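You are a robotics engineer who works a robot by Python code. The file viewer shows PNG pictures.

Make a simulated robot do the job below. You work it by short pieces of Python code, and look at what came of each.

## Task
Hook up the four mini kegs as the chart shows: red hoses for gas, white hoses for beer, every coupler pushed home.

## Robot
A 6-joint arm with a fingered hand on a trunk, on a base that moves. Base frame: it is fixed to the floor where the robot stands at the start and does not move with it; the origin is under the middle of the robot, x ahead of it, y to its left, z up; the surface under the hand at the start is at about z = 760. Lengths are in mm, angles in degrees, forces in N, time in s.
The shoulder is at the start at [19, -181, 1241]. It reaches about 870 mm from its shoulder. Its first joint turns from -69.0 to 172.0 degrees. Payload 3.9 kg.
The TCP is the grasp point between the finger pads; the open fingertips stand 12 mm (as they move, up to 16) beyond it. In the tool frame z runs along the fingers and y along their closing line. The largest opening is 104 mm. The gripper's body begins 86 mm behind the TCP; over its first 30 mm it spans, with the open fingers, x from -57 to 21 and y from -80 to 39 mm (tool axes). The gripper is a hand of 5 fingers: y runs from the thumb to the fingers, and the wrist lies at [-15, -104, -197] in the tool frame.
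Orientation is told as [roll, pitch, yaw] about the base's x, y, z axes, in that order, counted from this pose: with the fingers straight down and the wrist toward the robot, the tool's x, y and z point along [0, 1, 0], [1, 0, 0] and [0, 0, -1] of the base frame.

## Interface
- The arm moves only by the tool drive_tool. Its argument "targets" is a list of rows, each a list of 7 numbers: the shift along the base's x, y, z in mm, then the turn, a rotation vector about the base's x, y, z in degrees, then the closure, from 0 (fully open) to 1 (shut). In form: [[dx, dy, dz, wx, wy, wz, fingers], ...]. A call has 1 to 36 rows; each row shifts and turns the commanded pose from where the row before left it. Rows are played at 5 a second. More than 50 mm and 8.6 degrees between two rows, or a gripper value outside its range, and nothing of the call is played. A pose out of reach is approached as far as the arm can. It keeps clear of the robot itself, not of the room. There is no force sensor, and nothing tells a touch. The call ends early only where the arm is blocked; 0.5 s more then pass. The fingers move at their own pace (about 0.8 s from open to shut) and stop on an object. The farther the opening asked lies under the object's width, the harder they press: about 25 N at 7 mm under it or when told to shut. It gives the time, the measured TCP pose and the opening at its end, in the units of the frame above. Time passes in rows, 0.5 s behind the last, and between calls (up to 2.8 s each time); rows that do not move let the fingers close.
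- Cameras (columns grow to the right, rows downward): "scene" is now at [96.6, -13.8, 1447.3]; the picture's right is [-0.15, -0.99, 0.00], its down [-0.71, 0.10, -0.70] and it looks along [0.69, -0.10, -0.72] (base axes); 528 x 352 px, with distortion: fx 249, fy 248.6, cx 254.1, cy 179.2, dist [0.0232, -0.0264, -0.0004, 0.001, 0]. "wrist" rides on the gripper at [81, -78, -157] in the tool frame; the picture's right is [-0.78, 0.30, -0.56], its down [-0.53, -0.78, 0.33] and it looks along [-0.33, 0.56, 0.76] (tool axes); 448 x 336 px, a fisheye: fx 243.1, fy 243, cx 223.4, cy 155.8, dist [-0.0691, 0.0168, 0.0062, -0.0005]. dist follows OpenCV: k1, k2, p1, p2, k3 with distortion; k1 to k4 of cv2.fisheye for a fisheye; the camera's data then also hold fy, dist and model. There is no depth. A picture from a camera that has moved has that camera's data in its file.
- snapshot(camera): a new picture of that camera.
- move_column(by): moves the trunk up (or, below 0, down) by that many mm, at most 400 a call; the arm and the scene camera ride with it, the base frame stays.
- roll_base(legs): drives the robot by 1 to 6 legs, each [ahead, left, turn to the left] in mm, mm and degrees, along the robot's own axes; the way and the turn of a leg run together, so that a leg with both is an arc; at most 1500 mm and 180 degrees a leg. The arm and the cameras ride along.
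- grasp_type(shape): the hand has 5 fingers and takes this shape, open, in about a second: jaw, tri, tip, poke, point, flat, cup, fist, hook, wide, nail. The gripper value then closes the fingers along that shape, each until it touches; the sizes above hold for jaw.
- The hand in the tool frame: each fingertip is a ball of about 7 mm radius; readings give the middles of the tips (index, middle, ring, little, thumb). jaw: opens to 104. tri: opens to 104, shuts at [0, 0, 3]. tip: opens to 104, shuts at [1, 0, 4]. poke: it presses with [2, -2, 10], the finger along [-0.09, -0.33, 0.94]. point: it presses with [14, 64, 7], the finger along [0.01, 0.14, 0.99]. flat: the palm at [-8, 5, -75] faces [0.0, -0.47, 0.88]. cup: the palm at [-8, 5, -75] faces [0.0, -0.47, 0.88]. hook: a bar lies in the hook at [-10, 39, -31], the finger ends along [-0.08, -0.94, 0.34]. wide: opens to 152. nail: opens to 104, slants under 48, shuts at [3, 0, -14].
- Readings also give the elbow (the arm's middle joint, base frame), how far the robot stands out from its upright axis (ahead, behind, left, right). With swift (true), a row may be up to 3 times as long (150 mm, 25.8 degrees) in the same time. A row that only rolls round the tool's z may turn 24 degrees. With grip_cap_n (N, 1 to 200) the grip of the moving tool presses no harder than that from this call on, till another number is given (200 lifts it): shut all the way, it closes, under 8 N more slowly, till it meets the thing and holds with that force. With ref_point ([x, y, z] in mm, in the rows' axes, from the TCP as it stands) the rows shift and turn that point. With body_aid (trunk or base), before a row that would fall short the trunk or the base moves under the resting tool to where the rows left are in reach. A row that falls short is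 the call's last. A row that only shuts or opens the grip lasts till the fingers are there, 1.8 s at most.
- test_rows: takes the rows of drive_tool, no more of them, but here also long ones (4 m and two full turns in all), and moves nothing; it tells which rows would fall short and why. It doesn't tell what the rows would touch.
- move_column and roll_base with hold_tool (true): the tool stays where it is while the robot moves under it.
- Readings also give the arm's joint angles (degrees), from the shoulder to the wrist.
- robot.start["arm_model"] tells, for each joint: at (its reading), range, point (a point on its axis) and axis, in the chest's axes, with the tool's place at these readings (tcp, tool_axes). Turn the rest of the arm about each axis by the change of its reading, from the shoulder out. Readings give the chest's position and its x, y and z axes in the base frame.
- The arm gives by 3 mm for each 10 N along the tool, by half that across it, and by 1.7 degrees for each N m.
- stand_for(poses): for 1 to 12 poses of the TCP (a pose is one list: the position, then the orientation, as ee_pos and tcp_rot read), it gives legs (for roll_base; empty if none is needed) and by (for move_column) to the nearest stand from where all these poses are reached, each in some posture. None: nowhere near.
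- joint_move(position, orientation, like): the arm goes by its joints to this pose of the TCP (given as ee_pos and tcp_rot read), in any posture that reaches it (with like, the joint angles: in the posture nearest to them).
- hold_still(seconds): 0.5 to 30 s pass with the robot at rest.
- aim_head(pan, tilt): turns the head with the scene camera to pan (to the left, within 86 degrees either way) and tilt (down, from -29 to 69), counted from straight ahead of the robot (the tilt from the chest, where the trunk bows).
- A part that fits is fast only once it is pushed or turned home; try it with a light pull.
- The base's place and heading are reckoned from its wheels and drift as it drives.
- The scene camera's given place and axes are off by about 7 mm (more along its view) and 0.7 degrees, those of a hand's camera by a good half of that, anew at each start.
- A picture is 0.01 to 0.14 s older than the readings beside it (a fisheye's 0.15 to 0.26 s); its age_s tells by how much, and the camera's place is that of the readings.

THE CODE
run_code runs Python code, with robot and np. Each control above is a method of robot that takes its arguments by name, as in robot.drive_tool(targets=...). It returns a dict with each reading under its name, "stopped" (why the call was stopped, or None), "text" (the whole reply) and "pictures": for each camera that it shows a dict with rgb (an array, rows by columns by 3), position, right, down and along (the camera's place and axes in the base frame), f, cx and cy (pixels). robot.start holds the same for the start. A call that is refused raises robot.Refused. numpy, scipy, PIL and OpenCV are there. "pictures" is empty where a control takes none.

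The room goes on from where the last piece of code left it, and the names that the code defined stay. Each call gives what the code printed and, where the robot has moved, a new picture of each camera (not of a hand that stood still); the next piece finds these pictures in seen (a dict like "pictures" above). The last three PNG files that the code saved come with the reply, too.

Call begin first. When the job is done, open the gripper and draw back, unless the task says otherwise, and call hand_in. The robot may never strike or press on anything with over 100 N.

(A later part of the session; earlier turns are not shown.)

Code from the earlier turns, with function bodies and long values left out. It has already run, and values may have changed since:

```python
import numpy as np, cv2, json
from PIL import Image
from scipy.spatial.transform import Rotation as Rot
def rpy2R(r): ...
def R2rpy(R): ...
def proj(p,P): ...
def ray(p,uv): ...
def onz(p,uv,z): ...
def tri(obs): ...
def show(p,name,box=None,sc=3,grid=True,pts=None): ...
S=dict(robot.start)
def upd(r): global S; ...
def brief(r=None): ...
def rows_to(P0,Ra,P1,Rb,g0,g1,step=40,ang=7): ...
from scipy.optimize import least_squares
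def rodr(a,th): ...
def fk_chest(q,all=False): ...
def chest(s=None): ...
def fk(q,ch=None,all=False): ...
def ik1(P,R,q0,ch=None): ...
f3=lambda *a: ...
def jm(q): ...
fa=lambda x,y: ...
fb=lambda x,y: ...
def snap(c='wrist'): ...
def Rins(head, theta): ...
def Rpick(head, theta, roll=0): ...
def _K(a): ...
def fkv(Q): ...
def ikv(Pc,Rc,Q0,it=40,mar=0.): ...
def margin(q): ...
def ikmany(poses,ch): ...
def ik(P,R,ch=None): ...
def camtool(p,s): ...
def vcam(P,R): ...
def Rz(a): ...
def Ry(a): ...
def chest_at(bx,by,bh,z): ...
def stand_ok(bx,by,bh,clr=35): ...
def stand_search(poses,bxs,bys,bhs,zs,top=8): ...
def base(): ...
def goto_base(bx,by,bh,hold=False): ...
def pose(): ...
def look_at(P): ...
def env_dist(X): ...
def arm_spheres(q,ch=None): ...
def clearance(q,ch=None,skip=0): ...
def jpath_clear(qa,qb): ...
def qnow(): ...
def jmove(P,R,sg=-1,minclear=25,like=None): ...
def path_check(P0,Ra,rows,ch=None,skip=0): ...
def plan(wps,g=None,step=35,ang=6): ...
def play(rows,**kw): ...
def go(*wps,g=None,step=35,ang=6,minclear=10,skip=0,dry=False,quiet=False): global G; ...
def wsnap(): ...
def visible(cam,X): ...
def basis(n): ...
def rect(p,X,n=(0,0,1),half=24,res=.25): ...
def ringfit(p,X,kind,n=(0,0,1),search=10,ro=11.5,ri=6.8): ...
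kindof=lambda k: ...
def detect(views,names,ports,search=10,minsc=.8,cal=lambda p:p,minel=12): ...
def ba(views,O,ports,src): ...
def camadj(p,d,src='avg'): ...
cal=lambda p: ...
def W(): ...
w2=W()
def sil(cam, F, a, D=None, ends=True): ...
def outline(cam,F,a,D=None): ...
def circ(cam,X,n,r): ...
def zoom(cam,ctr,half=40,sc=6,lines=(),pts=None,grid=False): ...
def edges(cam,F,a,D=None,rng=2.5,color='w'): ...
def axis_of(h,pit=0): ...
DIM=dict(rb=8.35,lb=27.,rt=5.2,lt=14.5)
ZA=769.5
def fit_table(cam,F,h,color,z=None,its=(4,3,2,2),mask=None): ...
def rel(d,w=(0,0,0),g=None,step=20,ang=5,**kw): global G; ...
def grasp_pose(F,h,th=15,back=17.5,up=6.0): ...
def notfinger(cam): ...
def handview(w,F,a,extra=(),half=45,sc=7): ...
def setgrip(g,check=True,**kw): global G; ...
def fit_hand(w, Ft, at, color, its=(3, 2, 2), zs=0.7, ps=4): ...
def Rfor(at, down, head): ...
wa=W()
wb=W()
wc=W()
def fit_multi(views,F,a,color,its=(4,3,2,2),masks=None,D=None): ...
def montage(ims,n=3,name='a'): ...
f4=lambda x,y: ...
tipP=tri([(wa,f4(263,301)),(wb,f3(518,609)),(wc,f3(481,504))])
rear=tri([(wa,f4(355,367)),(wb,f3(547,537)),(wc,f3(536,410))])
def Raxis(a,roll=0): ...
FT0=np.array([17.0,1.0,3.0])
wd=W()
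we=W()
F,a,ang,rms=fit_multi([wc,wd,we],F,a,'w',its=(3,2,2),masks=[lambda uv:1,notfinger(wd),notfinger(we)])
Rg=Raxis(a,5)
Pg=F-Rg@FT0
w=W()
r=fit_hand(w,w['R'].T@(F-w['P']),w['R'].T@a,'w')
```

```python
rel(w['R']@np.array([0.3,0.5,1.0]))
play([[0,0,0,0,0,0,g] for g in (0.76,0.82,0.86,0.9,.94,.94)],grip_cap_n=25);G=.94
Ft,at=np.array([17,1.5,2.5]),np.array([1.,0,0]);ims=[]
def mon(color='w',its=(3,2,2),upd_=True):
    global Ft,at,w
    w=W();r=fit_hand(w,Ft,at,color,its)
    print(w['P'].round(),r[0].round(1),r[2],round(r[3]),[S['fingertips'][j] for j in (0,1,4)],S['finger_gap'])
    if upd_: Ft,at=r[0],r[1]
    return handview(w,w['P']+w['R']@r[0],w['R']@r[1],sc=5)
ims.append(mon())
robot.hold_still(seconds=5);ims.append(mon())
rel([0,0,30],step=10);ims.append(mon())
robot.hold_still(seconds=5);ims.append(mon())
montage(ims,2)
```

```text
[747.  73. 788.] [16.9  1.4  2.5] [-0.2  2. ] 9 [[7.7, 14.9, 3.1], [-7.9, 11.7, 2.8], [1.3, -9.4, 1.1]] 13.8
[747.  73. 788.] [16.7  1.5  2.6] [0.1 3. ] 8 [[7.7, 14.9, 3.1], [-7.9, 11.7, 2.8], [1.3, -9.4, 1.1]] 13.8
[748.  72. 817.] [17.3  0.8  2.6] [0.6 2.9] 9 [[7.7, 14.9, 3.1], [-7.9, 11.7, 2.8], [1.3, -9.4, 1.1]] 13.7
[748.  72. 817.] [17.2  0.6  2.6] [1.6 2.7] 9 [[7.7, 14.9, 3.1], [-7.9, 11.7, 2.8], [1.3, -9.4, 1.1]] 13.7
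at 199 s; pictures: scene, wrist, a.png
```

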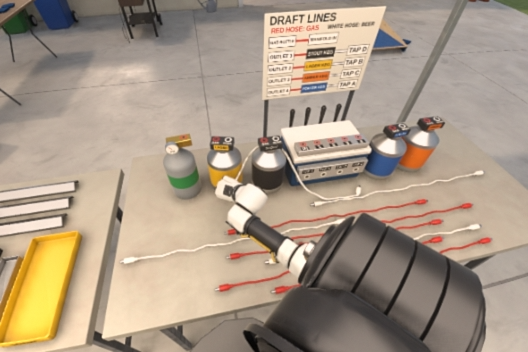

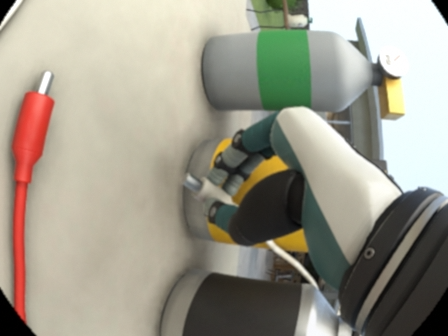

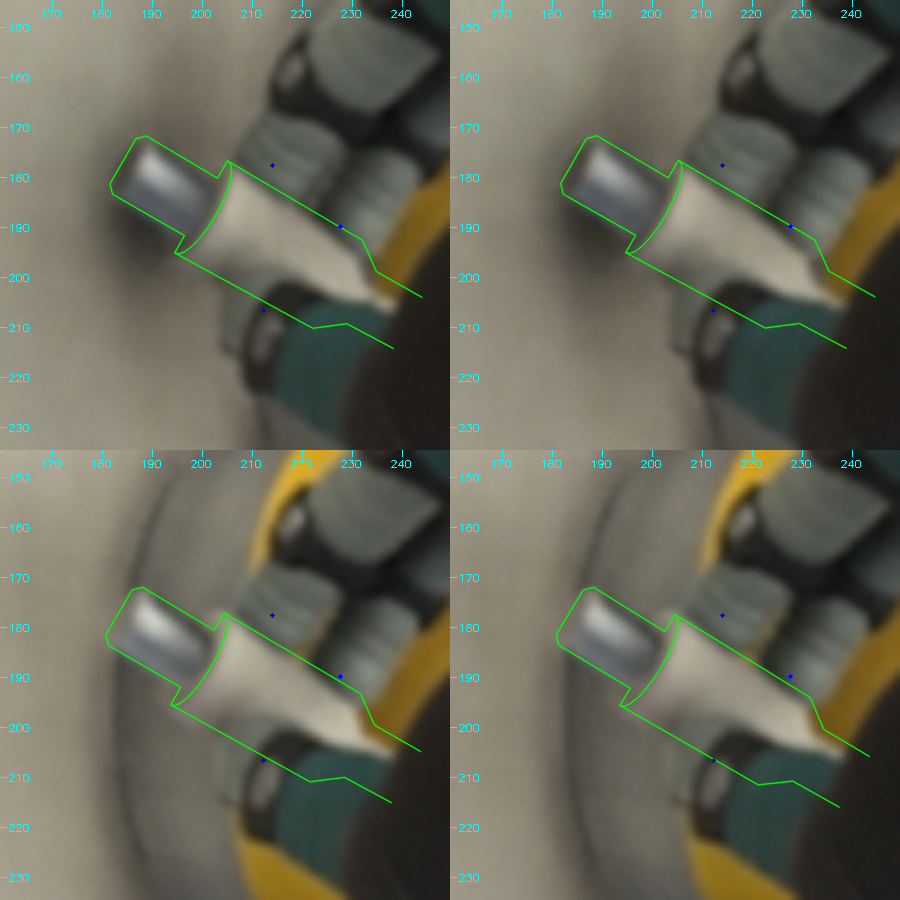

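```python
P,R=pose()
wp=[([720,70,900],None),([730,70,1040],Rpick(130,0)),([850,20,1110],Rpick(115,0)),([880,-110,1150],Rpick(115,0)),([780,-170,1150],Rpick(115,0)),([690,-120,1050],Rpick(110,0))]
for i in range(1,7): go(*wp[:i],dry=True)
```

```text
go 3 {'ok': True, 'margin': 45, 'clear': (20, 'lager', 1), 'dq': 7, 'q': [-8, 30, 0, 99, 2, -39, -18]}
go 12 {'ok': True, 'margin': 35, 'clear': (20, 'lager', 1), 'dq': 7, 'q': [4, 58, 0, 108, 46, -69, 23]}
go 17 {'ok': True, 'margin': 35, 'clear': (20, 'lager', 1), 'dq': 7, 'q': [32, 51, 0, 81, 39, -80, 12]}
go 21 {'ok': True, 'margin': 35, 'clear': (20, 'lager', 1), 'dq': 7, 'q': [29, 69, 0, 70, 60, -74, 1]}
go 25 {'ok': False, 'at': array([ 855., -125., 1150.]), 'q': array([ -2.,  90.,   0.,  82.,  80., -52.,  16.]), 'e': np.float64(26.89770461851564)}
go 30 {'ok': False, 'at': array([ 855., -125., 1150.]), 'q': array([ -2.,  90.,   0.,  82.,  80., -52.,  16.]), 'e': np.float64(26.89770461851564)}
at 199 s; pictures: none, as the robot has not moved
```

```python
ims=[];sc=[]
def scv(box=(140,70,400,230),s=3): return show(snap('scene'),None,box,s,False)
for x in wp[:3]:
    go(x,step=20,ang=4,quiet=True);ims.append(mon(upd_=False));sc.append(show(w,None,None,1,False))
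montage(ims,3);montage(sc,3,'b');show(snap('scene'),'c',(120,60,400,260),4)
```

```text
[721.  70. 899.] [17.   0.9  2.7] [1.  5.3] 14 [[8.5, 14.0, 4.3], [-7.9, 11.7, 2.8], [0.7, -10.1, 1.0]] 12.8
[ 728.   71. 1042.] [18.7 -0.5  2.9] [6.8 1.7] 20 [[8.8, 12.9, 2.4], [-10.5, 12.7, 3.2], [0.9, -10.2, 2.7]] 13.0
[ 850.   19. 1110.] [17.7 -1.2  2.8] [3.5 8.9] 17 [[8.8, 12.9, 2.4], [-8.3, 12.8, 2.8], [0.1, -10.8, 2.2]] 10.4
at 209 s; pictures: scene, wrist, a.png, b.png, c.png
```

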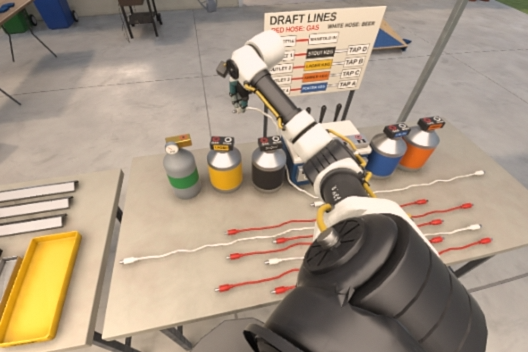

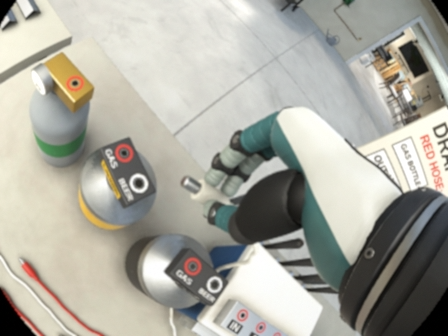

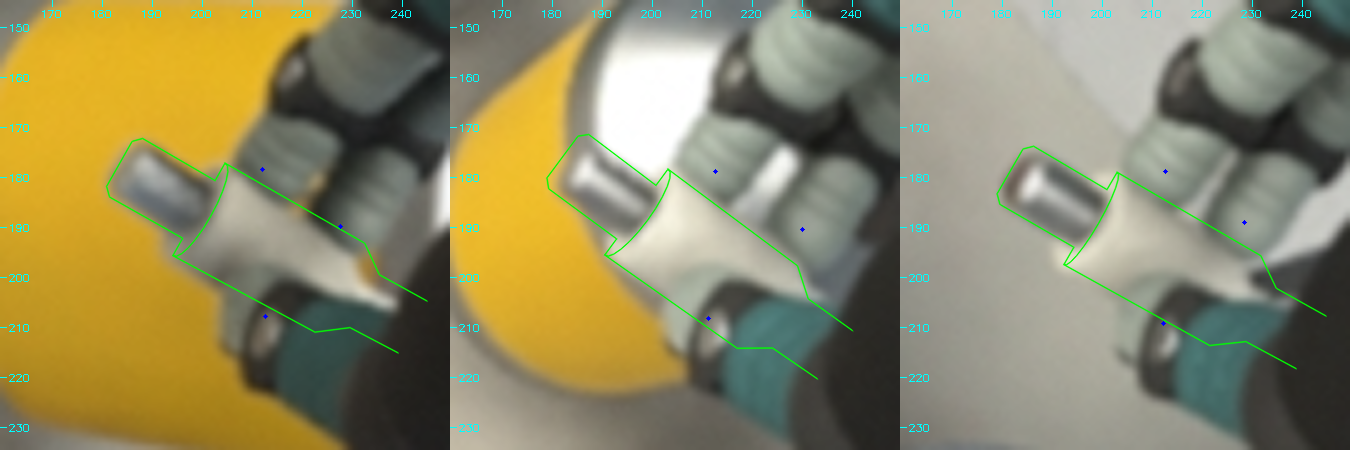

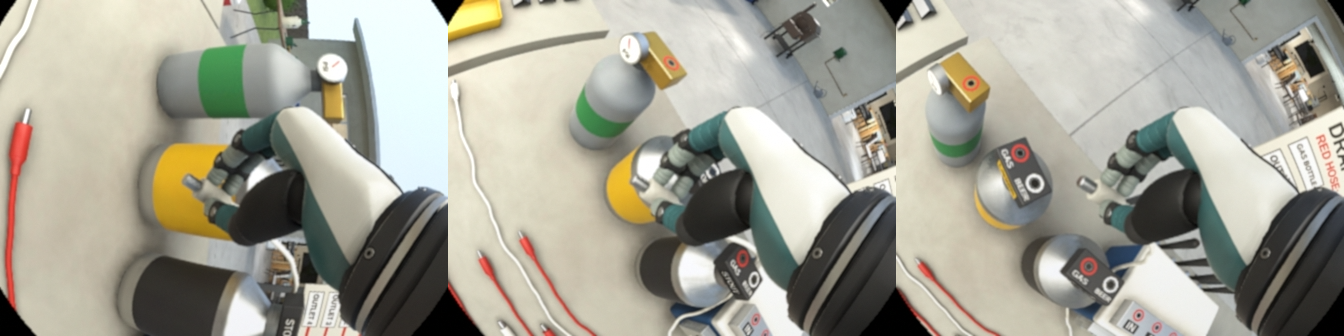

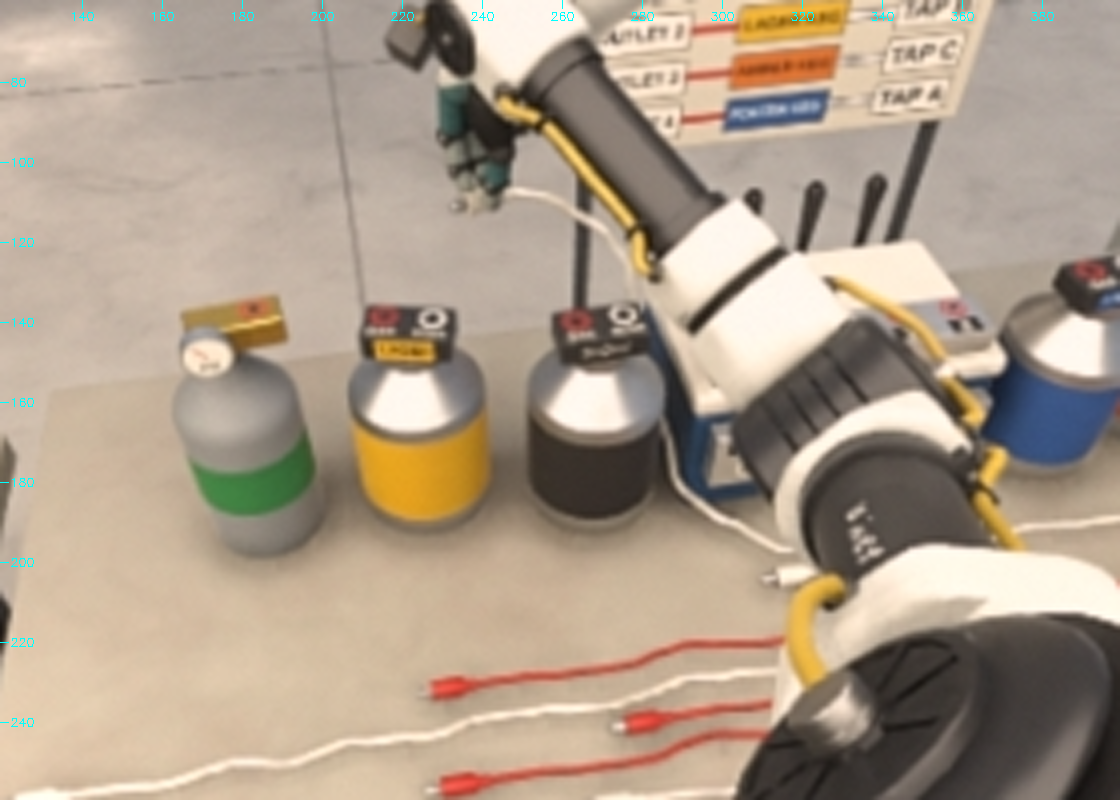

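```python
ims=[];sc=[]
for x in [([830,-50,1130],Rpick(95,0)),([720,-60,1090],Rpick(90,0)),([660,-20,1000],Rpick(90,0))]:
    go(x,step=20,ang=4);ims.append(mon(upd_=False));sc.append(show(w,None,None,1,False))
montage(ims,3);montage(sc,3,'b');show(snap('scene'),'c',(120,60,400,260),4)
```

```text
go 6 {'ok': True, 'margin': 35, 'clear': (117, 'lager', 0), 'dq': 7, 'q': [11, 71, 0, 95, 46, -76, 46]}
  at [ 829.7  -50.3 1130.2] err [-0.3 -0.3  0.2] [-0.1 -0.2  0.1]
[ 831.  -50. 1130.] [18.3  0.5  2.6] [1.5 2.7] 0 [[8.9, 10.4, 3.7], [-9.4, 9.8, 2.3], [0.3, -10.9, 2.7]] 5.5
go 6 {'ok': False, 'at': array([ 812.,  -52., 1124.]), 'q': array([  7.,  73.,   0.,  99.,  46., -77.,  51.]), 'e': np.float64(13.12029722316326)}
Traceback (most recent call last):
  File "code46", line 4, in <module>
    go(x,step=20,ang=4);ims.append(mon(upd_=False));sc.append(show(w,None,None,1,False))
    ~~^^^^^^^^^^^^^^^^^
  File "code20", line 34, in go
    assert pc['ok'] and pc['clear'][0]>=minclear,pc
           ^^^^^^^^^^^^^^^^^^^^^^^^^^^^^^^^^^^^^
AssertionError: {'ok': False, 'at': array([ 812.,  -52., 1124.]), 'q': array([  7.,  73.,   0.,  99.,  46., -77.,  51.]), 'e': np.float64(13.12029722316326)}
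at 211 s; pictures: scene, wrist
```

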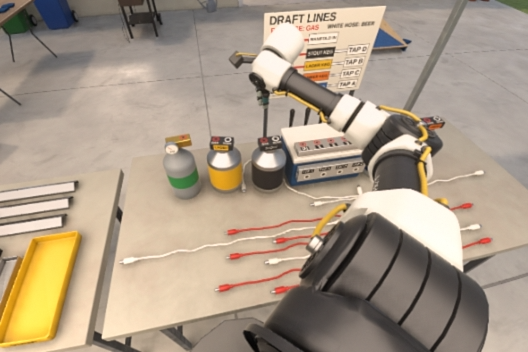

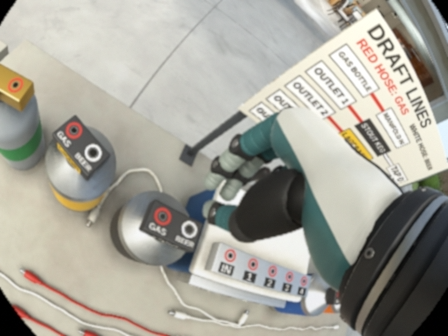

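```python
wW1=w
setgrip(.7)
print(robot.test_rows(targets=[[float(x) for x in r] for r in plan([([750,40,1080],Rpick(95,0)),([620,60,900],Rpick(95,0))])])['text'])
go(([750,40,1080],Rpick(95,0)),([620,60,900],Rpick(95,0)),dry=True)
```

```text
every row is in reach
fingertips at the last pose, as now bent (base frame): [[642.0, 72.0, 896.0], [643.0, 54.0, 896.0], [615.0, 35.0, 955.0], [615.0, 23.0, 962.0], [596.0, 59.0, 897.0]]
go 11 {'ok': True, 'margin': 23, 'clear': (85, 'lager', 3), 'dq': 7, 'q': [-10, 23, 0, 113, -6, -77, 50]}
at 212 s; pictures: scene, wrist
```

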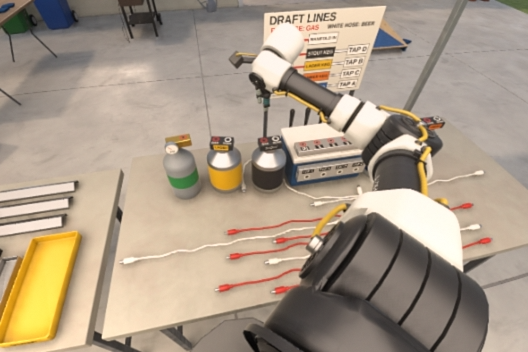

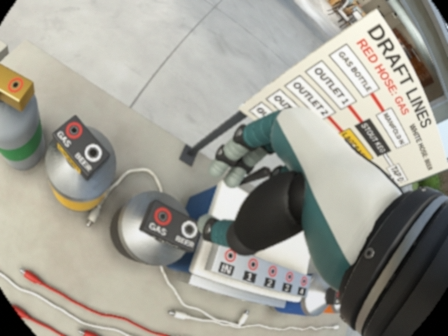

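```python
go(([750,40,1080],Rpick(95,0)),([620,60,900],Rpick(95,0)))
v1=W()
go(([600,40,820],Rpick(95,0)));v2=W()
go(([610,80,810],Rpick(80,0)));v3=W()
DW=dict(DIM);DR=dict(rb=8.35,lb=27.,rt=3.8,lt=14.5)
x=np.array([612,87,769.5,95,0,8.35,3.8,14.5]);CV=[v1,v2,v3]
for rng in (5,4,3,2,2):
    D=dict(rb=x[5],lb=27,rt=x[6],lt=x[7]);E=[edges(p,x[:3],axis_of(x[3],x[4]),D,rng=rng,color='r') for p in CV]
    def f(x):
        D=dict(rb=x[5],lb=27,rt=x[6],lt=x[7])
        return np.r_[np.concatenate([((proj(p,sil(p,x[:3],axis_of(x[3],x[4]),D)[0])-e[0])*e[1]).sum(1)*e[2] for p,e in zip(CV,E)]),x[2]-769.5,x[4]/2,(x[5]-8.3)*(rng-1.9),(x[6]-3.8)*(rng-1.9),(x[7]-14.5)*(rng-1.9)]
    o=least_squares(f,x,loss='soft_l1',f_scale=.3);x=o.x;print(x.round(2),o.fun.std())
montage([zoom(p,proj(p,x[:3])[0],32,6,outline(p,x[:3],axis_of(x[3],x[4]),D),e[0][e[2]>.3]) for p,e in zip(CV,E)])
```

```text
go 11 {'ok': True, 'margin': 23, 'clear': (85, 'lager', 3), 'dq': 7, 'q': [-10, 23, 0, 113, -6, -77, 50]}
  at [620.9  61.6 899.8] err [ 0.9  1.6 -0.2] [-0.1 -0.2  0.1]
go 3 {'ok': True, 'margin': 34, 'clear': (48, 'table', 1), 'dq': 5, 'q': [-15, 19, 0, 103, -11, -62, 53]}
  at [596.6  41.2 819.9] err [-3.4  1.2 -0.1] [-0.1  0.3 -0.3]
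go 3 {'ok': True, 'margin': 32, 'clear': (38, 'table', 2), 'dq': 4, 'q': [-5, 9, 0, 93, -23, -69, 63]}
  at [611.4  78.9 810.2] err [ 1.4 -1.1  0.2] [-0.1  0.1  0.3]
[ 6.1147e+02  8.9730e+01  7.6930e+02  8.9930e+01 -9.0000e-02  8.1900e+00
  1.4500e+00  1.4510e+01] 1.2534448241905087
[ 6.1148e+02  8.9730e+01  7.6889e+02  8.9930e+01 -3.4000e-01  8.2500e+00
  1.2000e+00  1.4280e+01] 1.1092976722247827
[ 6.114e+02  8.988e+01  7.692e+02  8.985e+01 -2.000e-02  8.240e+00
  1.210e+00  1.438e+01] 0.7724991623315582
[ 6.1153e+02  8.9880e+01  7.6918e+02  8.9340e+01 -9.0000e-02  8.2600e+00
  1.3400e+00  1.4190e+01] 0.613334486950188
[ 6.1156e+02  8.9890e+01  7.6910e+02  8.9240e+01 -1.3000e-01  8.2800e+00
  1.3600e+00  1.4110e+01] 0.6000402860928494
at 219 s; pictures: scene, wrist, a.png
```

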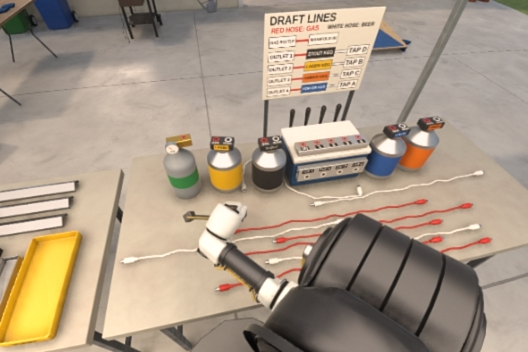

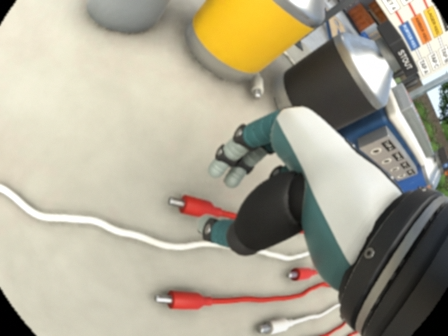

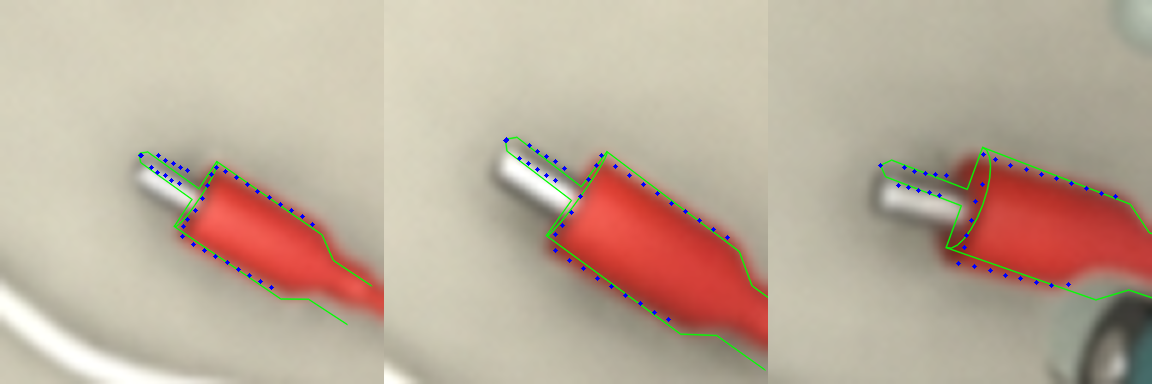

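```python
DR=dict(rb=8.3,lb=27.,rt=3.9,lt=14.5,red=True)
_sil=sil
def sil(cam,F,a,D=None,ends=True):
    D=D or DIM
    if not D.get('red'): return _sil(cam,F,a,D)
    v=cam['position']-F;vp=v-a*(v@a);dist=np.linalg.norm(vp);e1=vp/dist;e2=np.cross(a,e1);Pn=[];N=[];T=[]
    for sgn in (1,-1):
        for s in np.linspace(-D['lb']+3,-2.5,10):
            c=D['rb']/dist;n=e1*c+sgn*e2*np.sqrt(1-c*c);Pn.append(F+a*s+n*D['rb']);N.append(n);T.append('b')
    front=(v@a)>0
    for ph in np.radians([-55,-48,-41,41,48,55]):
        n=(-e1 if front else e1)*np.cos(ph)+e2*np.sin(ph);Pn.append(F+n*D['rb']);N.append(a);T.append('f')
    return np.array(Pn),np.array(N),np.array(T)
def setcolor(c):
    global DIM,COL
    COL=c;DIM=DR if c=='r' else DW
setcolor('r')
F,a,ang,rms=fit_multi(CV,np.array([610,89,769.3]),axis_of(92),'r',masks=[notfinger(p) for p in CV]);print(F,ang,rms)
montage([zoom(p,proj(p,F)[0],32,6,outline(p,F,a)) for p in CV])
```

```text
[610.94226439  88.82952259 765.80357113] [92.5 -9.4] 0.26
at 219 s; pictures: a.png
```

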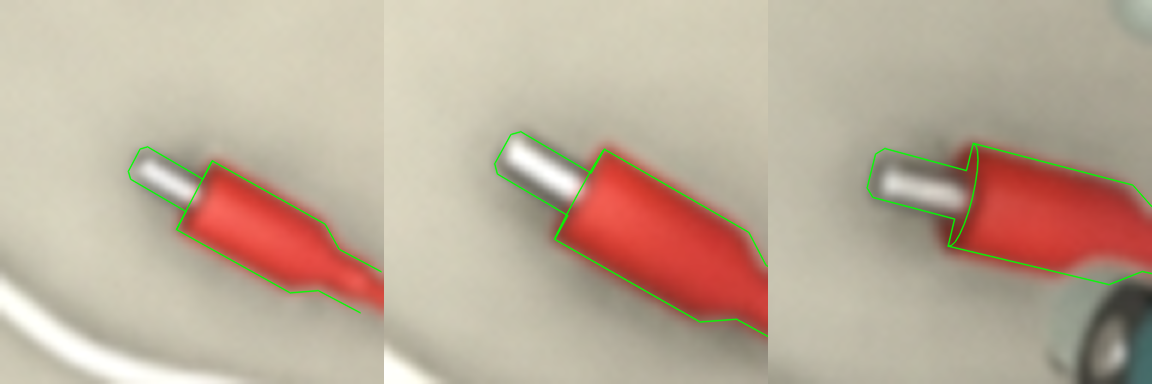

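```python
upd(robot.grasp_type(shape='nail'));G=0
print(setgrip(.73),S['fingertips'],S['finger_gap'])
def notfinger(cam):
    tips=[cam['P']+cam['R']@np.array(cam['tips'][i]) for i in (0,1,4)];tp=proj(cam,tips)
    def m(uv):
        d=np.linalg.norm(uv[:,None]-tp[None],axis=2)
        return ((d[:,0]>10.5)&(d[:,1]>10.5)&(d[:,2]>12.5)&(uv[:,0]<tp[2,0]+8)).astype(float)
    return m
w=W();F,h,rms,wm=fit_table(w,F,92.5,'r',mask=notfinger(w));print(F,h,rms,wm)
Rg=Rpick(h,0);Pg=F-Rg@np.array([15+2.5,0,-14.5])
rel(Pg-w['P']+[0,0,22],Rot.from_matrix(Rg@w['R'].T).as_rotvec(degrees=True),step=12)
ims=[]
for dz in (6,2,0,-1.5):
    w=W();F,h,rms,wm=fit_table(w,F,h,'r',mask=notfinger(w));Pg=F-Rg@np.array([15+2.5,0,-14.5])
    print(w['P'].round(1),(w['R'].T@(F-w['P'])).round(2),round(h,1),[S['fingertips'][j] for j in (0,4)])
    ims.append(handview(w,F,axis_of(h),sc=5))
    if dz==6: rel(Pg-w['P']+[0,0,6],step=8)
    elif dz==2: rel(Pg-w['P']+[0,0,2])
    elif dz==0: rel([0,0,-2])
montage(ims,2)
```

```text
43.5 [[2.6, 20.6, -14.3], [-9.2, -3.6, -46.6], [-24.7, -7.1, -55.9], [-36.4, -8.4, -62.1], [1.6, -22.9, -14.5]] 27.6
[609.24689049  89.60357542 769.5       ] 95.77081333720143 0.14104762180061262 1.0
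[610.8  70.9 777.9] [17.98  1.23  8.37] 95.8 [[2.6, 20.6, -14.3], [1.6, -22.9, -14.5]]
[613.1  72.6 760.1] [17.94 -0.77 -9.46] 96.7 [[2.6, 20.6, -14.3], [1.6, -22.9, -14.5]]
[612.   72.8 757.3] [ 17.32   0.23 -12.24] 95.4 [[2.6, 20.6, -14.3], [1.6, -22.9, -14.5]]
[612.2  72.9 755.9] [ 17.08  -0.19 -13.59] 96.2 [[2.6, 20.6, -14.3], [1.6, -22.9, -14.5]]
at 228 s; pictures: scene, wrist, a.png
```

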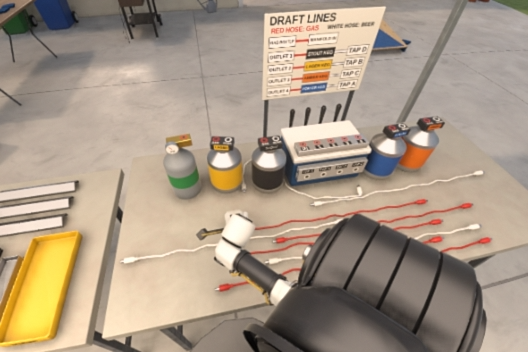

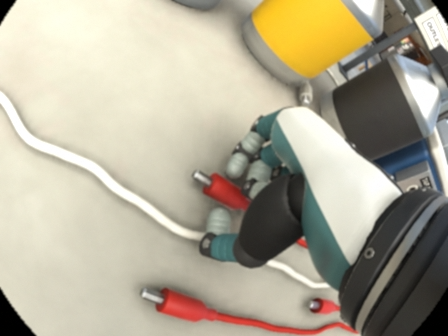

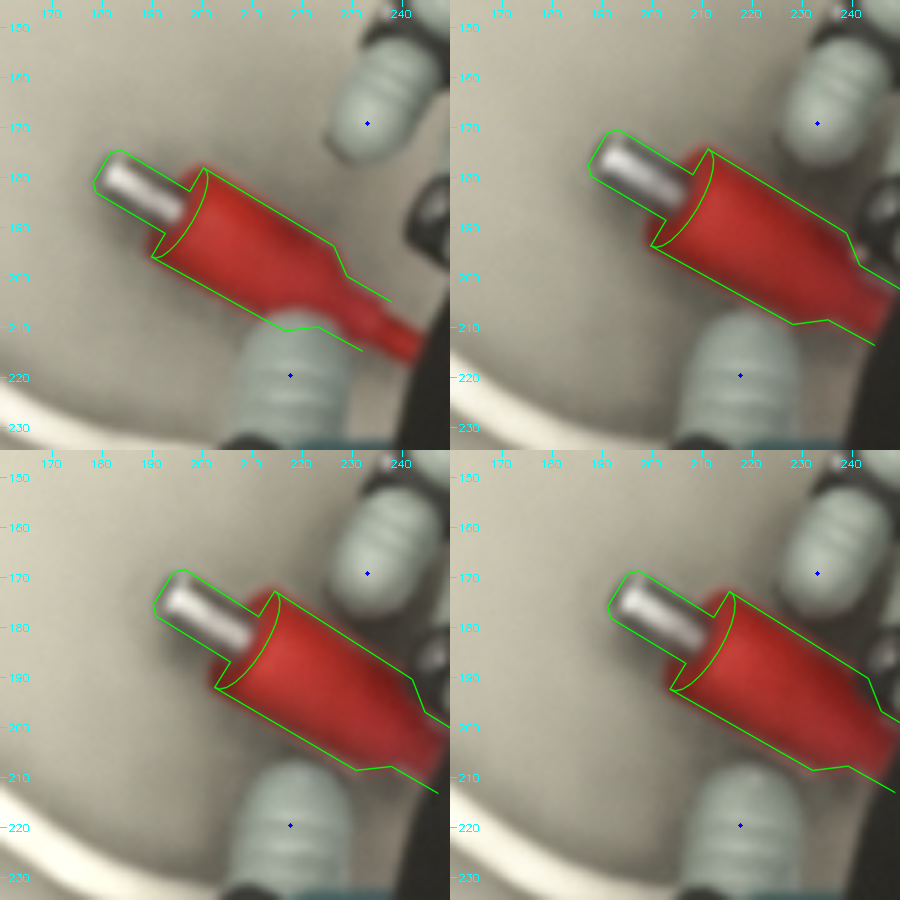

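```python
rel([0,0,-1])
play([[0,0,0,0,0,0,g] for g in (0.8,0.86,0.92,.95,.95)],grip_cap_n=12);G=.95
Ft,at=np.array([17,0,-14.]),np.array([1.,0,0]);ims=[]
def handview(w,F,a,extra=(),half=45,sc=7,ctr=None):
    tips=[w['P']+w['R']@np.array(w['tips'][i]) for i in (0,1,4)]
    ctr=proj(w,(tips[0]+tips[2])/2)[0]-[6,2] if ctr is None else ctr
    return zoom(w,np.round(np.array(ctr)/8)*8,half,sc,list(outline(w,F,a))+list(extra),proj(w,tips),True)
ims.append(mon('r'))
rel([0,0,30],step=8);ims.append(mon('r'))
rel([15,0,50],step=15);ims.append(mon('r'))
robot.hold_still(seconds=10);ims.append(mon('r'))
rel([0,0,60],step=15);ims.append(mon('r'))
robot.hold_still(seconds=10);ims.append(mon('r'))
montage(ims,3)
```

```text
[611.  73. 755.] [ 17.    0.1 -14. ] [ 0.8 -0.4] 10 [[3.5, 13.0, -14.3], [-9.3, -3.3, -58.4], [2.3, -13.5, -15.9]] 11.9
[612.  74. 783.] [ 17.1   0.1 -14.1] [ 0.2 -0.2] 10 [[3.5, 13.0, -14.3], [-8.7, -2.7, -57.2], [2.3, -13.5, -15.9]] 11.8
[626.  73. 834.] [ 17.1   0.3 -14.1] [ 0.6 -0.2] 10 [[3.5, 13.0, -14.3], [-8.7, -2.7, -57.2], [2.3, -13.5, -15.9]] 11.8
[627.  73. 834.] [ 17.    0.3 -14.1] [ 0.7 -0.4] 10 [[3.5, 13.0, -14.3], [-8.7, -2.7, -57.2], [2.3, -13.5, -15.9]] 11.8
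[627.  73. 895.] [ 17.1   0.4 -14.1] [ 1.3 -0.3] 10 [[3.5, 13.0, -14.3], [-8.7, -2.7, -57.2], [2.3, -13.5, -15.9]] 11.8
[627.  73. 895.] [ 17.2   0.4 -14.1] [ 1.3 -0.1] 10 [[3.5, 13.0, -14.3], [-8.7, -2.7, -57.2], [2.3, -13.5, -15.9]] 11.8
at 258 s; pictures: scene, wrist, a.png
```

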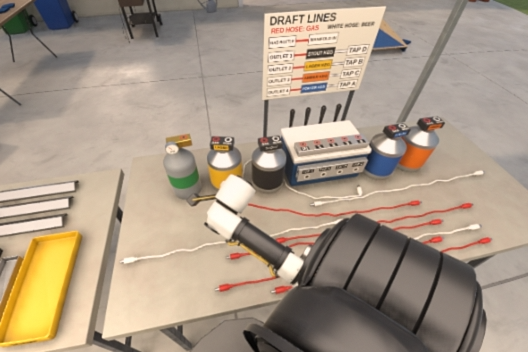

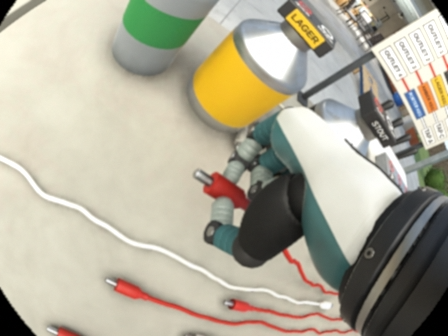

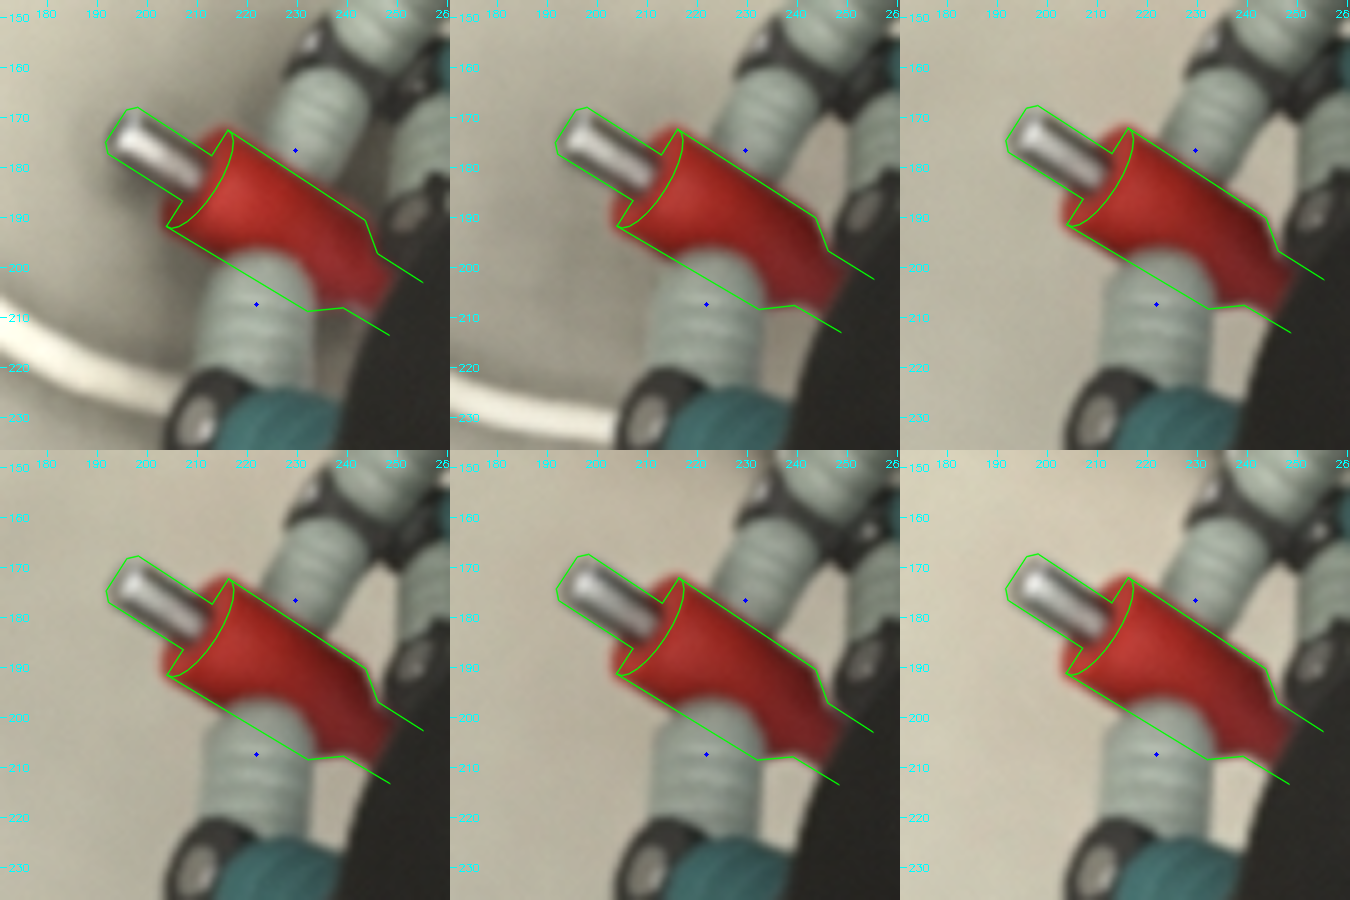

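```python
ims=[];sc=[]
Ra=pose()[1];Rb=Rins(-35,0);rv=Rot.from_matrix(Rb@Ra.T).as_rotvec()
for t,P in [(.25,[650,80,920]),(.5,[670,100,950]),(.75,[680,110,970]),(1,[690,120,990])]:
    go((P,Rot.from_rotvec(rv*t).as_matrix()@Ra),step=20,ang=5);ims.append(mon('r'));sc.append(scv())
robot.hold_still(seconds=10);ims.append(mon('r'))
montage(ims,3);montage(sc,2,'b')
```

```text
go 5 {'ok': True, 'margin': 33, 'clear': (94, 'lager', 4), 'dq': 5, 'q': [0, 10, 0, 103, -30, -74, 27]}
  at [650.8  80.4 920. ] err [0.8 0.4 0. ] [-0.1 -0.2 -0.3]
[651.  80. 920.] [ 17.4   0.5 -14.2] [1.1 0.4] 10 [[3.5, 13.0, -14.3], [-8.7, -2.7, -57.2], [2.5, -13.3, -16.0]] 11.8
go 5 {'ok': True, 'margin': 26, 'clear': (93, 'lager', 4), 'dq': 4, 'q': [3, 3, 0, 95, -51, -64, 14]}
  at [669.6 101.5 949.3] err [-0.4  1.5 -0.7] [0.1 0.1 0.6]
[670. 101. 949.] [ 17.3   0.8 -14.2] [ 2.5 -0.4] 9 [[3.5, 13.0, -14.3], [-8.7, -2.7, -57.2], [2.5, -13.3, -16.0]] 11.8
go 5 {'ok': True, 'margin': 25, 'clear': (95, 'lager', 0), 'dq': 4, 'q': [1, 3, 0, 89, -72, -53, 10]}
  at [681.2 108.6 970.7] err [ 1.2 -1.4  0.7] [-0.1  0.1  0. ]
[681. 109. 971.] [ 17.6   0.8 -14.2] [ 4.  -1.4] 8 [[3.5, 13.0, -14.3], [-8.7, -2.7, -57.2], [2.5, -13.3, -16.0]] 11.8
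go 6 {'ok': True, 'margin': 26, 'clear': (94, 'gas', 3), 'dq': 3, 'q': [-1, 7, 0, 84, -91, -44, 11]}
  at [690.  119.5 988.7] err [ 0.  -0.5 -1.3] [ 0.2 -0.4 -0. ]
[690. 120. 989.] [ 16.9   1.6 -14.2] [ 4.4 -1.5] 10 [[3.5, 13.0, -14.3], [-8.7, -2.7, -57.2], [2.5, -13.3, -16.0]] 11.8
[690. 120. 989.] [ 16.5   1.5 -14.2] [ 4.8 -1.8] 9 [[3.5, 13.0, -14.3], [-8.7, -2.7, -57.2], [2.3, -12.6, -15.9]] 11.4
at 277 s; pictures: scene, wrist, a.png, b.png
```

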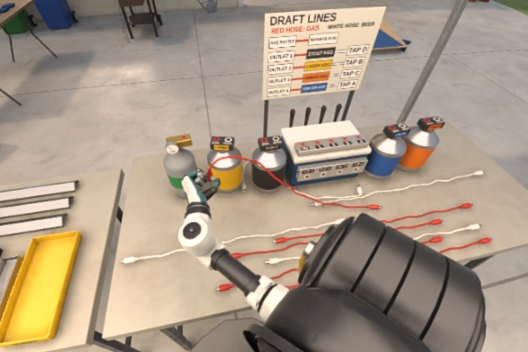

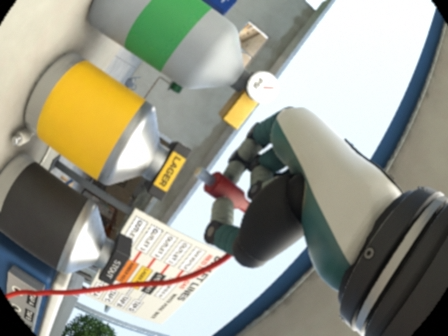

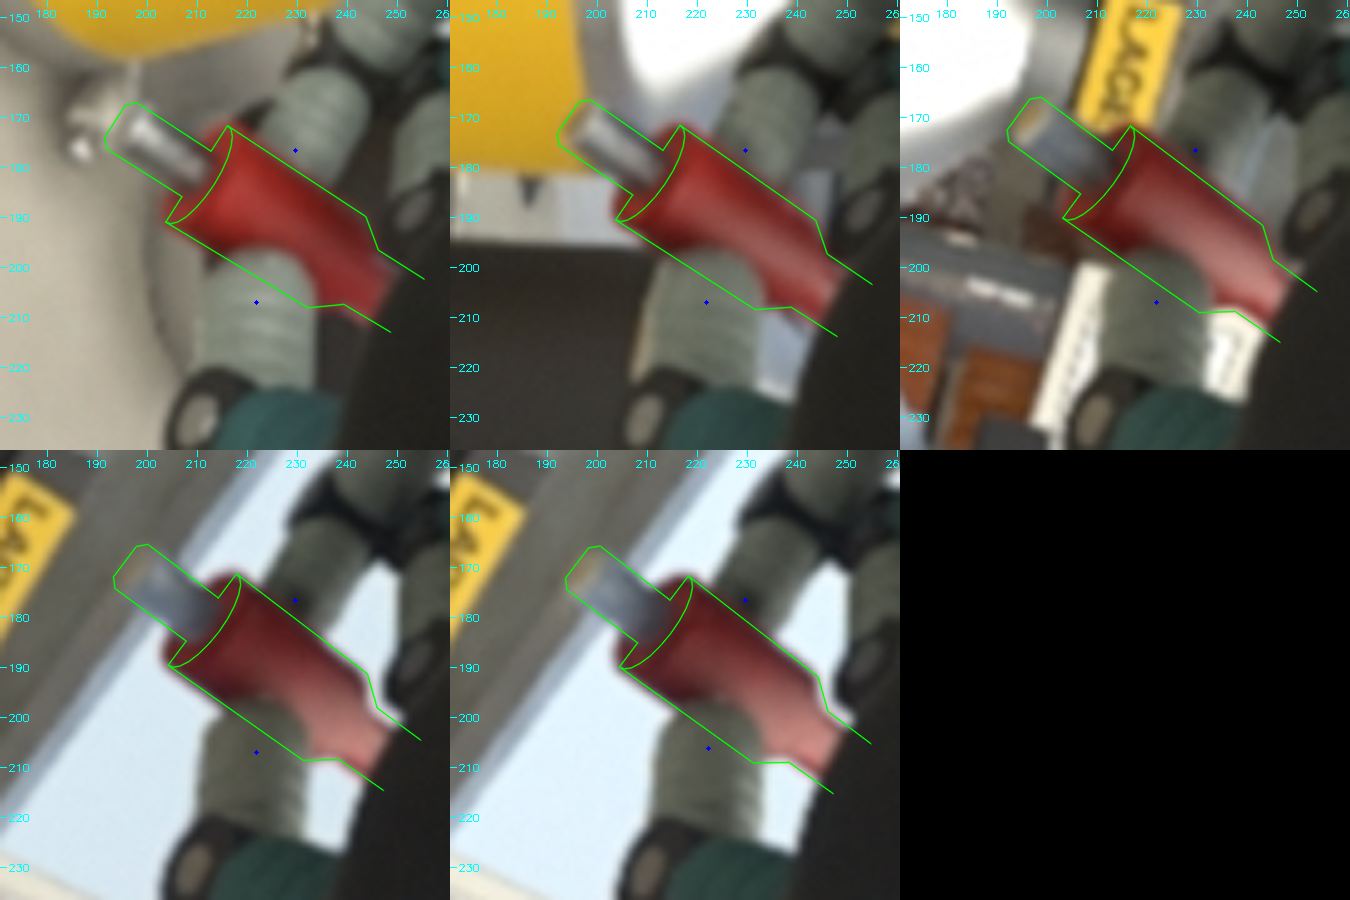

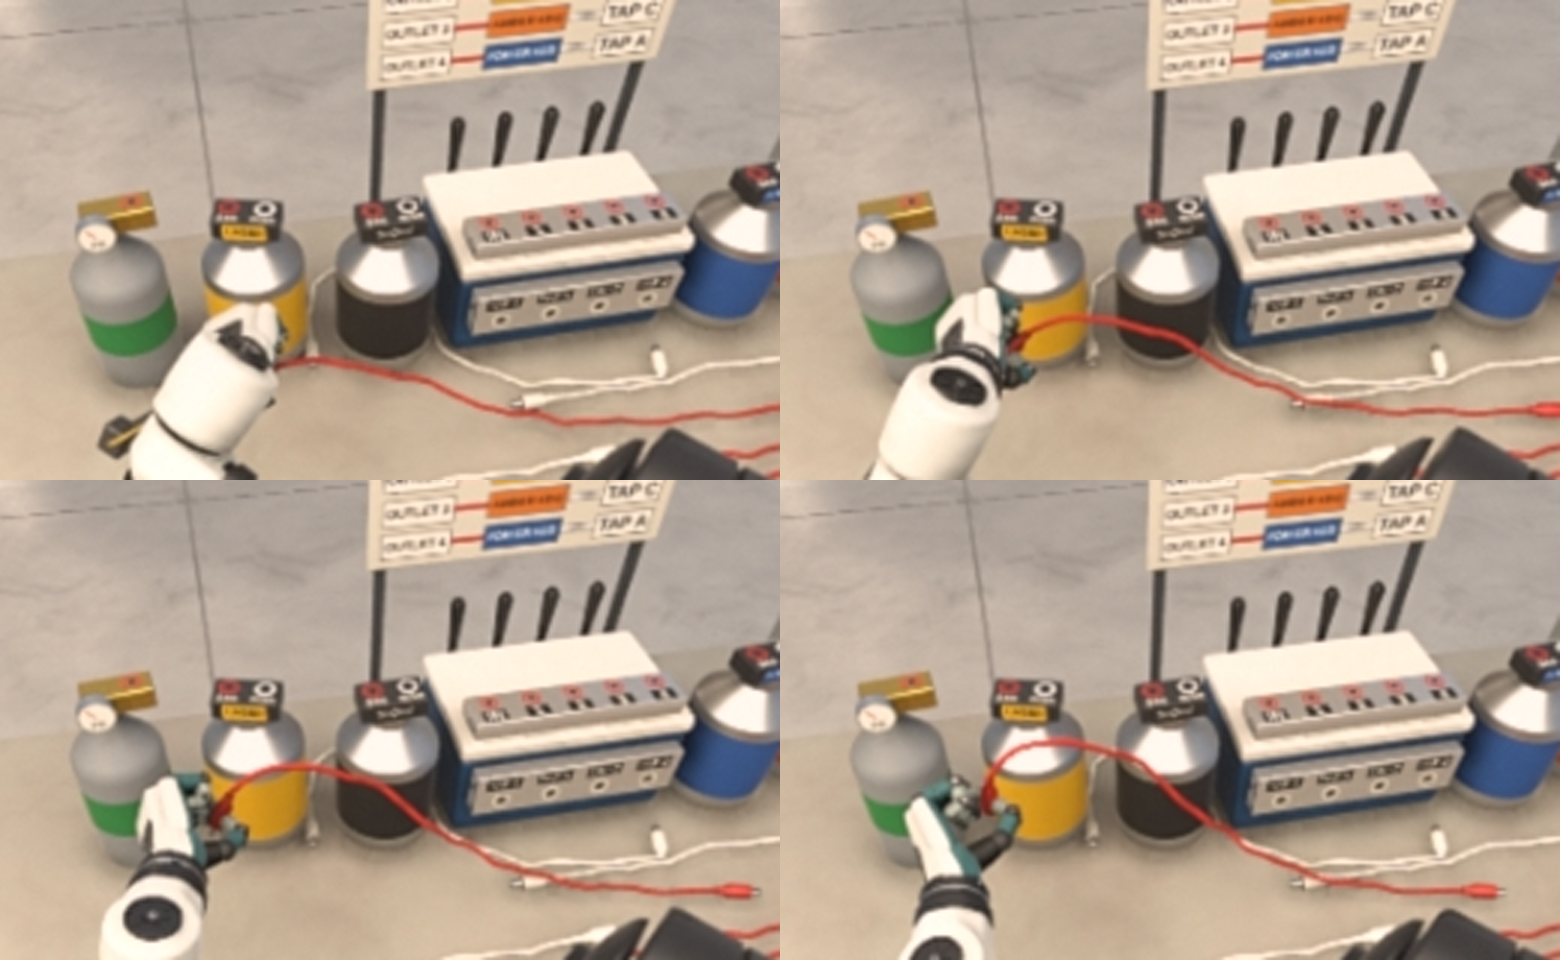

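```python
go(([670,100,950],Rot.from_rotvec(rv*.5).as_matrix()@Ra),([640,100,860],Ra),([640,100,790],None),step=25,ang=6)
im=mon('r')
rel([0,0,756.5-w['P'][2]],step=8)
setgrip(.7);rel([0,0,40])
# side view of the hand in front of the head
w=W();F,h,rms,wm=fit_table(w,w['P']+w['R']@Ft,96,'r',mask=notfinger(w));print(F,h,rms,wm)
montage([im,handview(w,F,axis_of(h),sc=5)],2)
```

```text
go 21 {'ok': True, 'margin': 25, 'clear': (18, 'table', 1), 'dq': 5, 'q': [-1, 12, 0, 85, -15, -57, 49]}
  at [639.5 100.4 789.9] err [-0.5  0.4 -0.1] [-0.   0.1  0.2]
[639. 101. 791.] [ 17.3   0.5 -14.2] [ 3.6 -1. ] 9 [[3.5, 13.0, -14.3], [-8.7, -2.7, -57.2], [3.2, -13.0, -15.6]] 11.3
[629.9794156  122.41538423 769.5       ] 116.0456693197131 0.09588815361809634 1.0
at 287 s; pictures: scene, wrist, a.png
```

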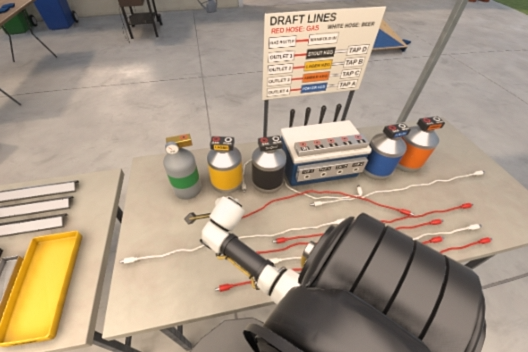

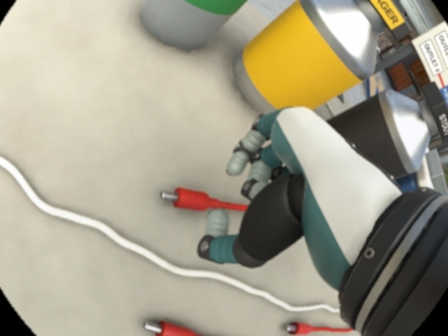

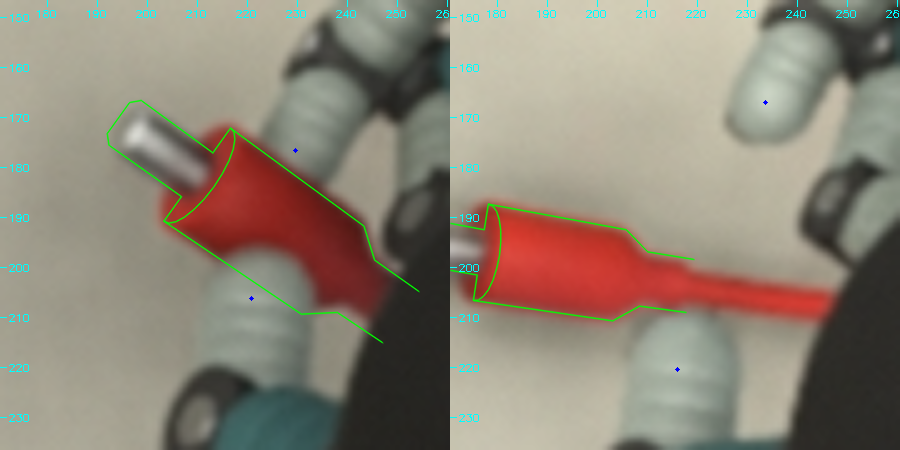

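```python
MID=np.array([2.6,-0.4,-14.6])
def gpose(F,h,th,back=16):
    R=Rpick(h,th);M=np.array([F[0],F[1],ZA-0.6])-axis_of(h)*back
    return M-R@MID,R
def rv_to(R1,Ra): return Rot.from_matrix(R1@Ra.T).as_rotvec(degrees=True)
def approach(F,h,th,back=16,g=.73,hover=30,low=9,minclear=-25):
    global w,CF,CH
    ims=[]
    setgrip(g)
    Pg,Rg=gpose(F,h,th,back);go((Pg+[0,0,hover],Rg),minclear=minclear,step=25)
    for dz in (low,None):
        w=W();F,h,rms,wm=fit_table(w,F,h,COL,its=(5,4,3,2,2),mask=notfinger(w));print('  fit',F.round(1),round(h,1),round(rms,2),round(wm,2),w['P'].round(1))
        ims.append(handview(w,F,axis_of(h),sc=5));CF,CH=F,h
        if rms>.6 or wm<.3: print('poor fit');montage(ims,3);return ims,False
        Pg,Rg=gpose(F,h,th,back)
        rel(Pg-w['P']+[0,0,dz or 0],rv_to(Rg,w['R']),step=8)
    w=W();F,h,rms,wm=fit_table(w,F,h,COL,its=(3,2),mask=notfinger(w));Pg,Rg=gpose(F,h,th,back)
    print('  down',F.round(1),round(h,1),round(rms,2),'rest',(Pg-w['P']).round(1),rv_to(Rg,w['R']).round(1))
    ims.append(handview(w,F,axis_of(h),sc=5));CF,CH=F,h
    return ims,True
def close(cap=12):
    global G,w,Ft,at,FTAB
    play([[0,0,0,0,0,0,g] for g in (0.8,0.86,0.92,.95,.95)],grip_cap_n=cap);G=.95
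    w=W();F,h,rms,wm=fit_table(w,CF,CH,COL,its=(4,3,2,2),mask=notfinger(w))
    Ft=w['R'].T@(F-w['P']);at=w['R'].T@axis_of(h);FTAB=(Ft.copy(),at.copy())
    print('  closed',Ft.round(1),at.round(3),round(rms,2),[S['fingertips'][j] for j in (0,4)],S['finger_gap'])
    return handview(w,F,axis_of(h),sc=5)
ims,ok=approach(F,h,28)
montage(ims,3);show(snap('scene'),'b',(160,150,300,260),6)
```

```text
go 6 {'ok': True, 'margin': 38, 'clear': (9, 'table', 1), 'dq': 13, 'q': [-6, 29, 0, 85, 46, -36, 17]}
  at [636.9 112.5 785.3] err [1.5 0.2 0.5] [ 0.3 -0.1  0.2]
  fit [630.2 123.1 769.5] 116.4 0.09 0.58 [636.2 113.2 785.3]
  fit [629.6 122.8 769.5] 115.2 0.09 0.73 [634.8 112.7 762. ]
  down [632.3 124.8 769.5] 109.8 0.22 rest [ 0.7  0.7 -2.2] [ 0.1  0.4 -5.4]
at 293 s; pictures: scene, wrist, a.png, b.png
```

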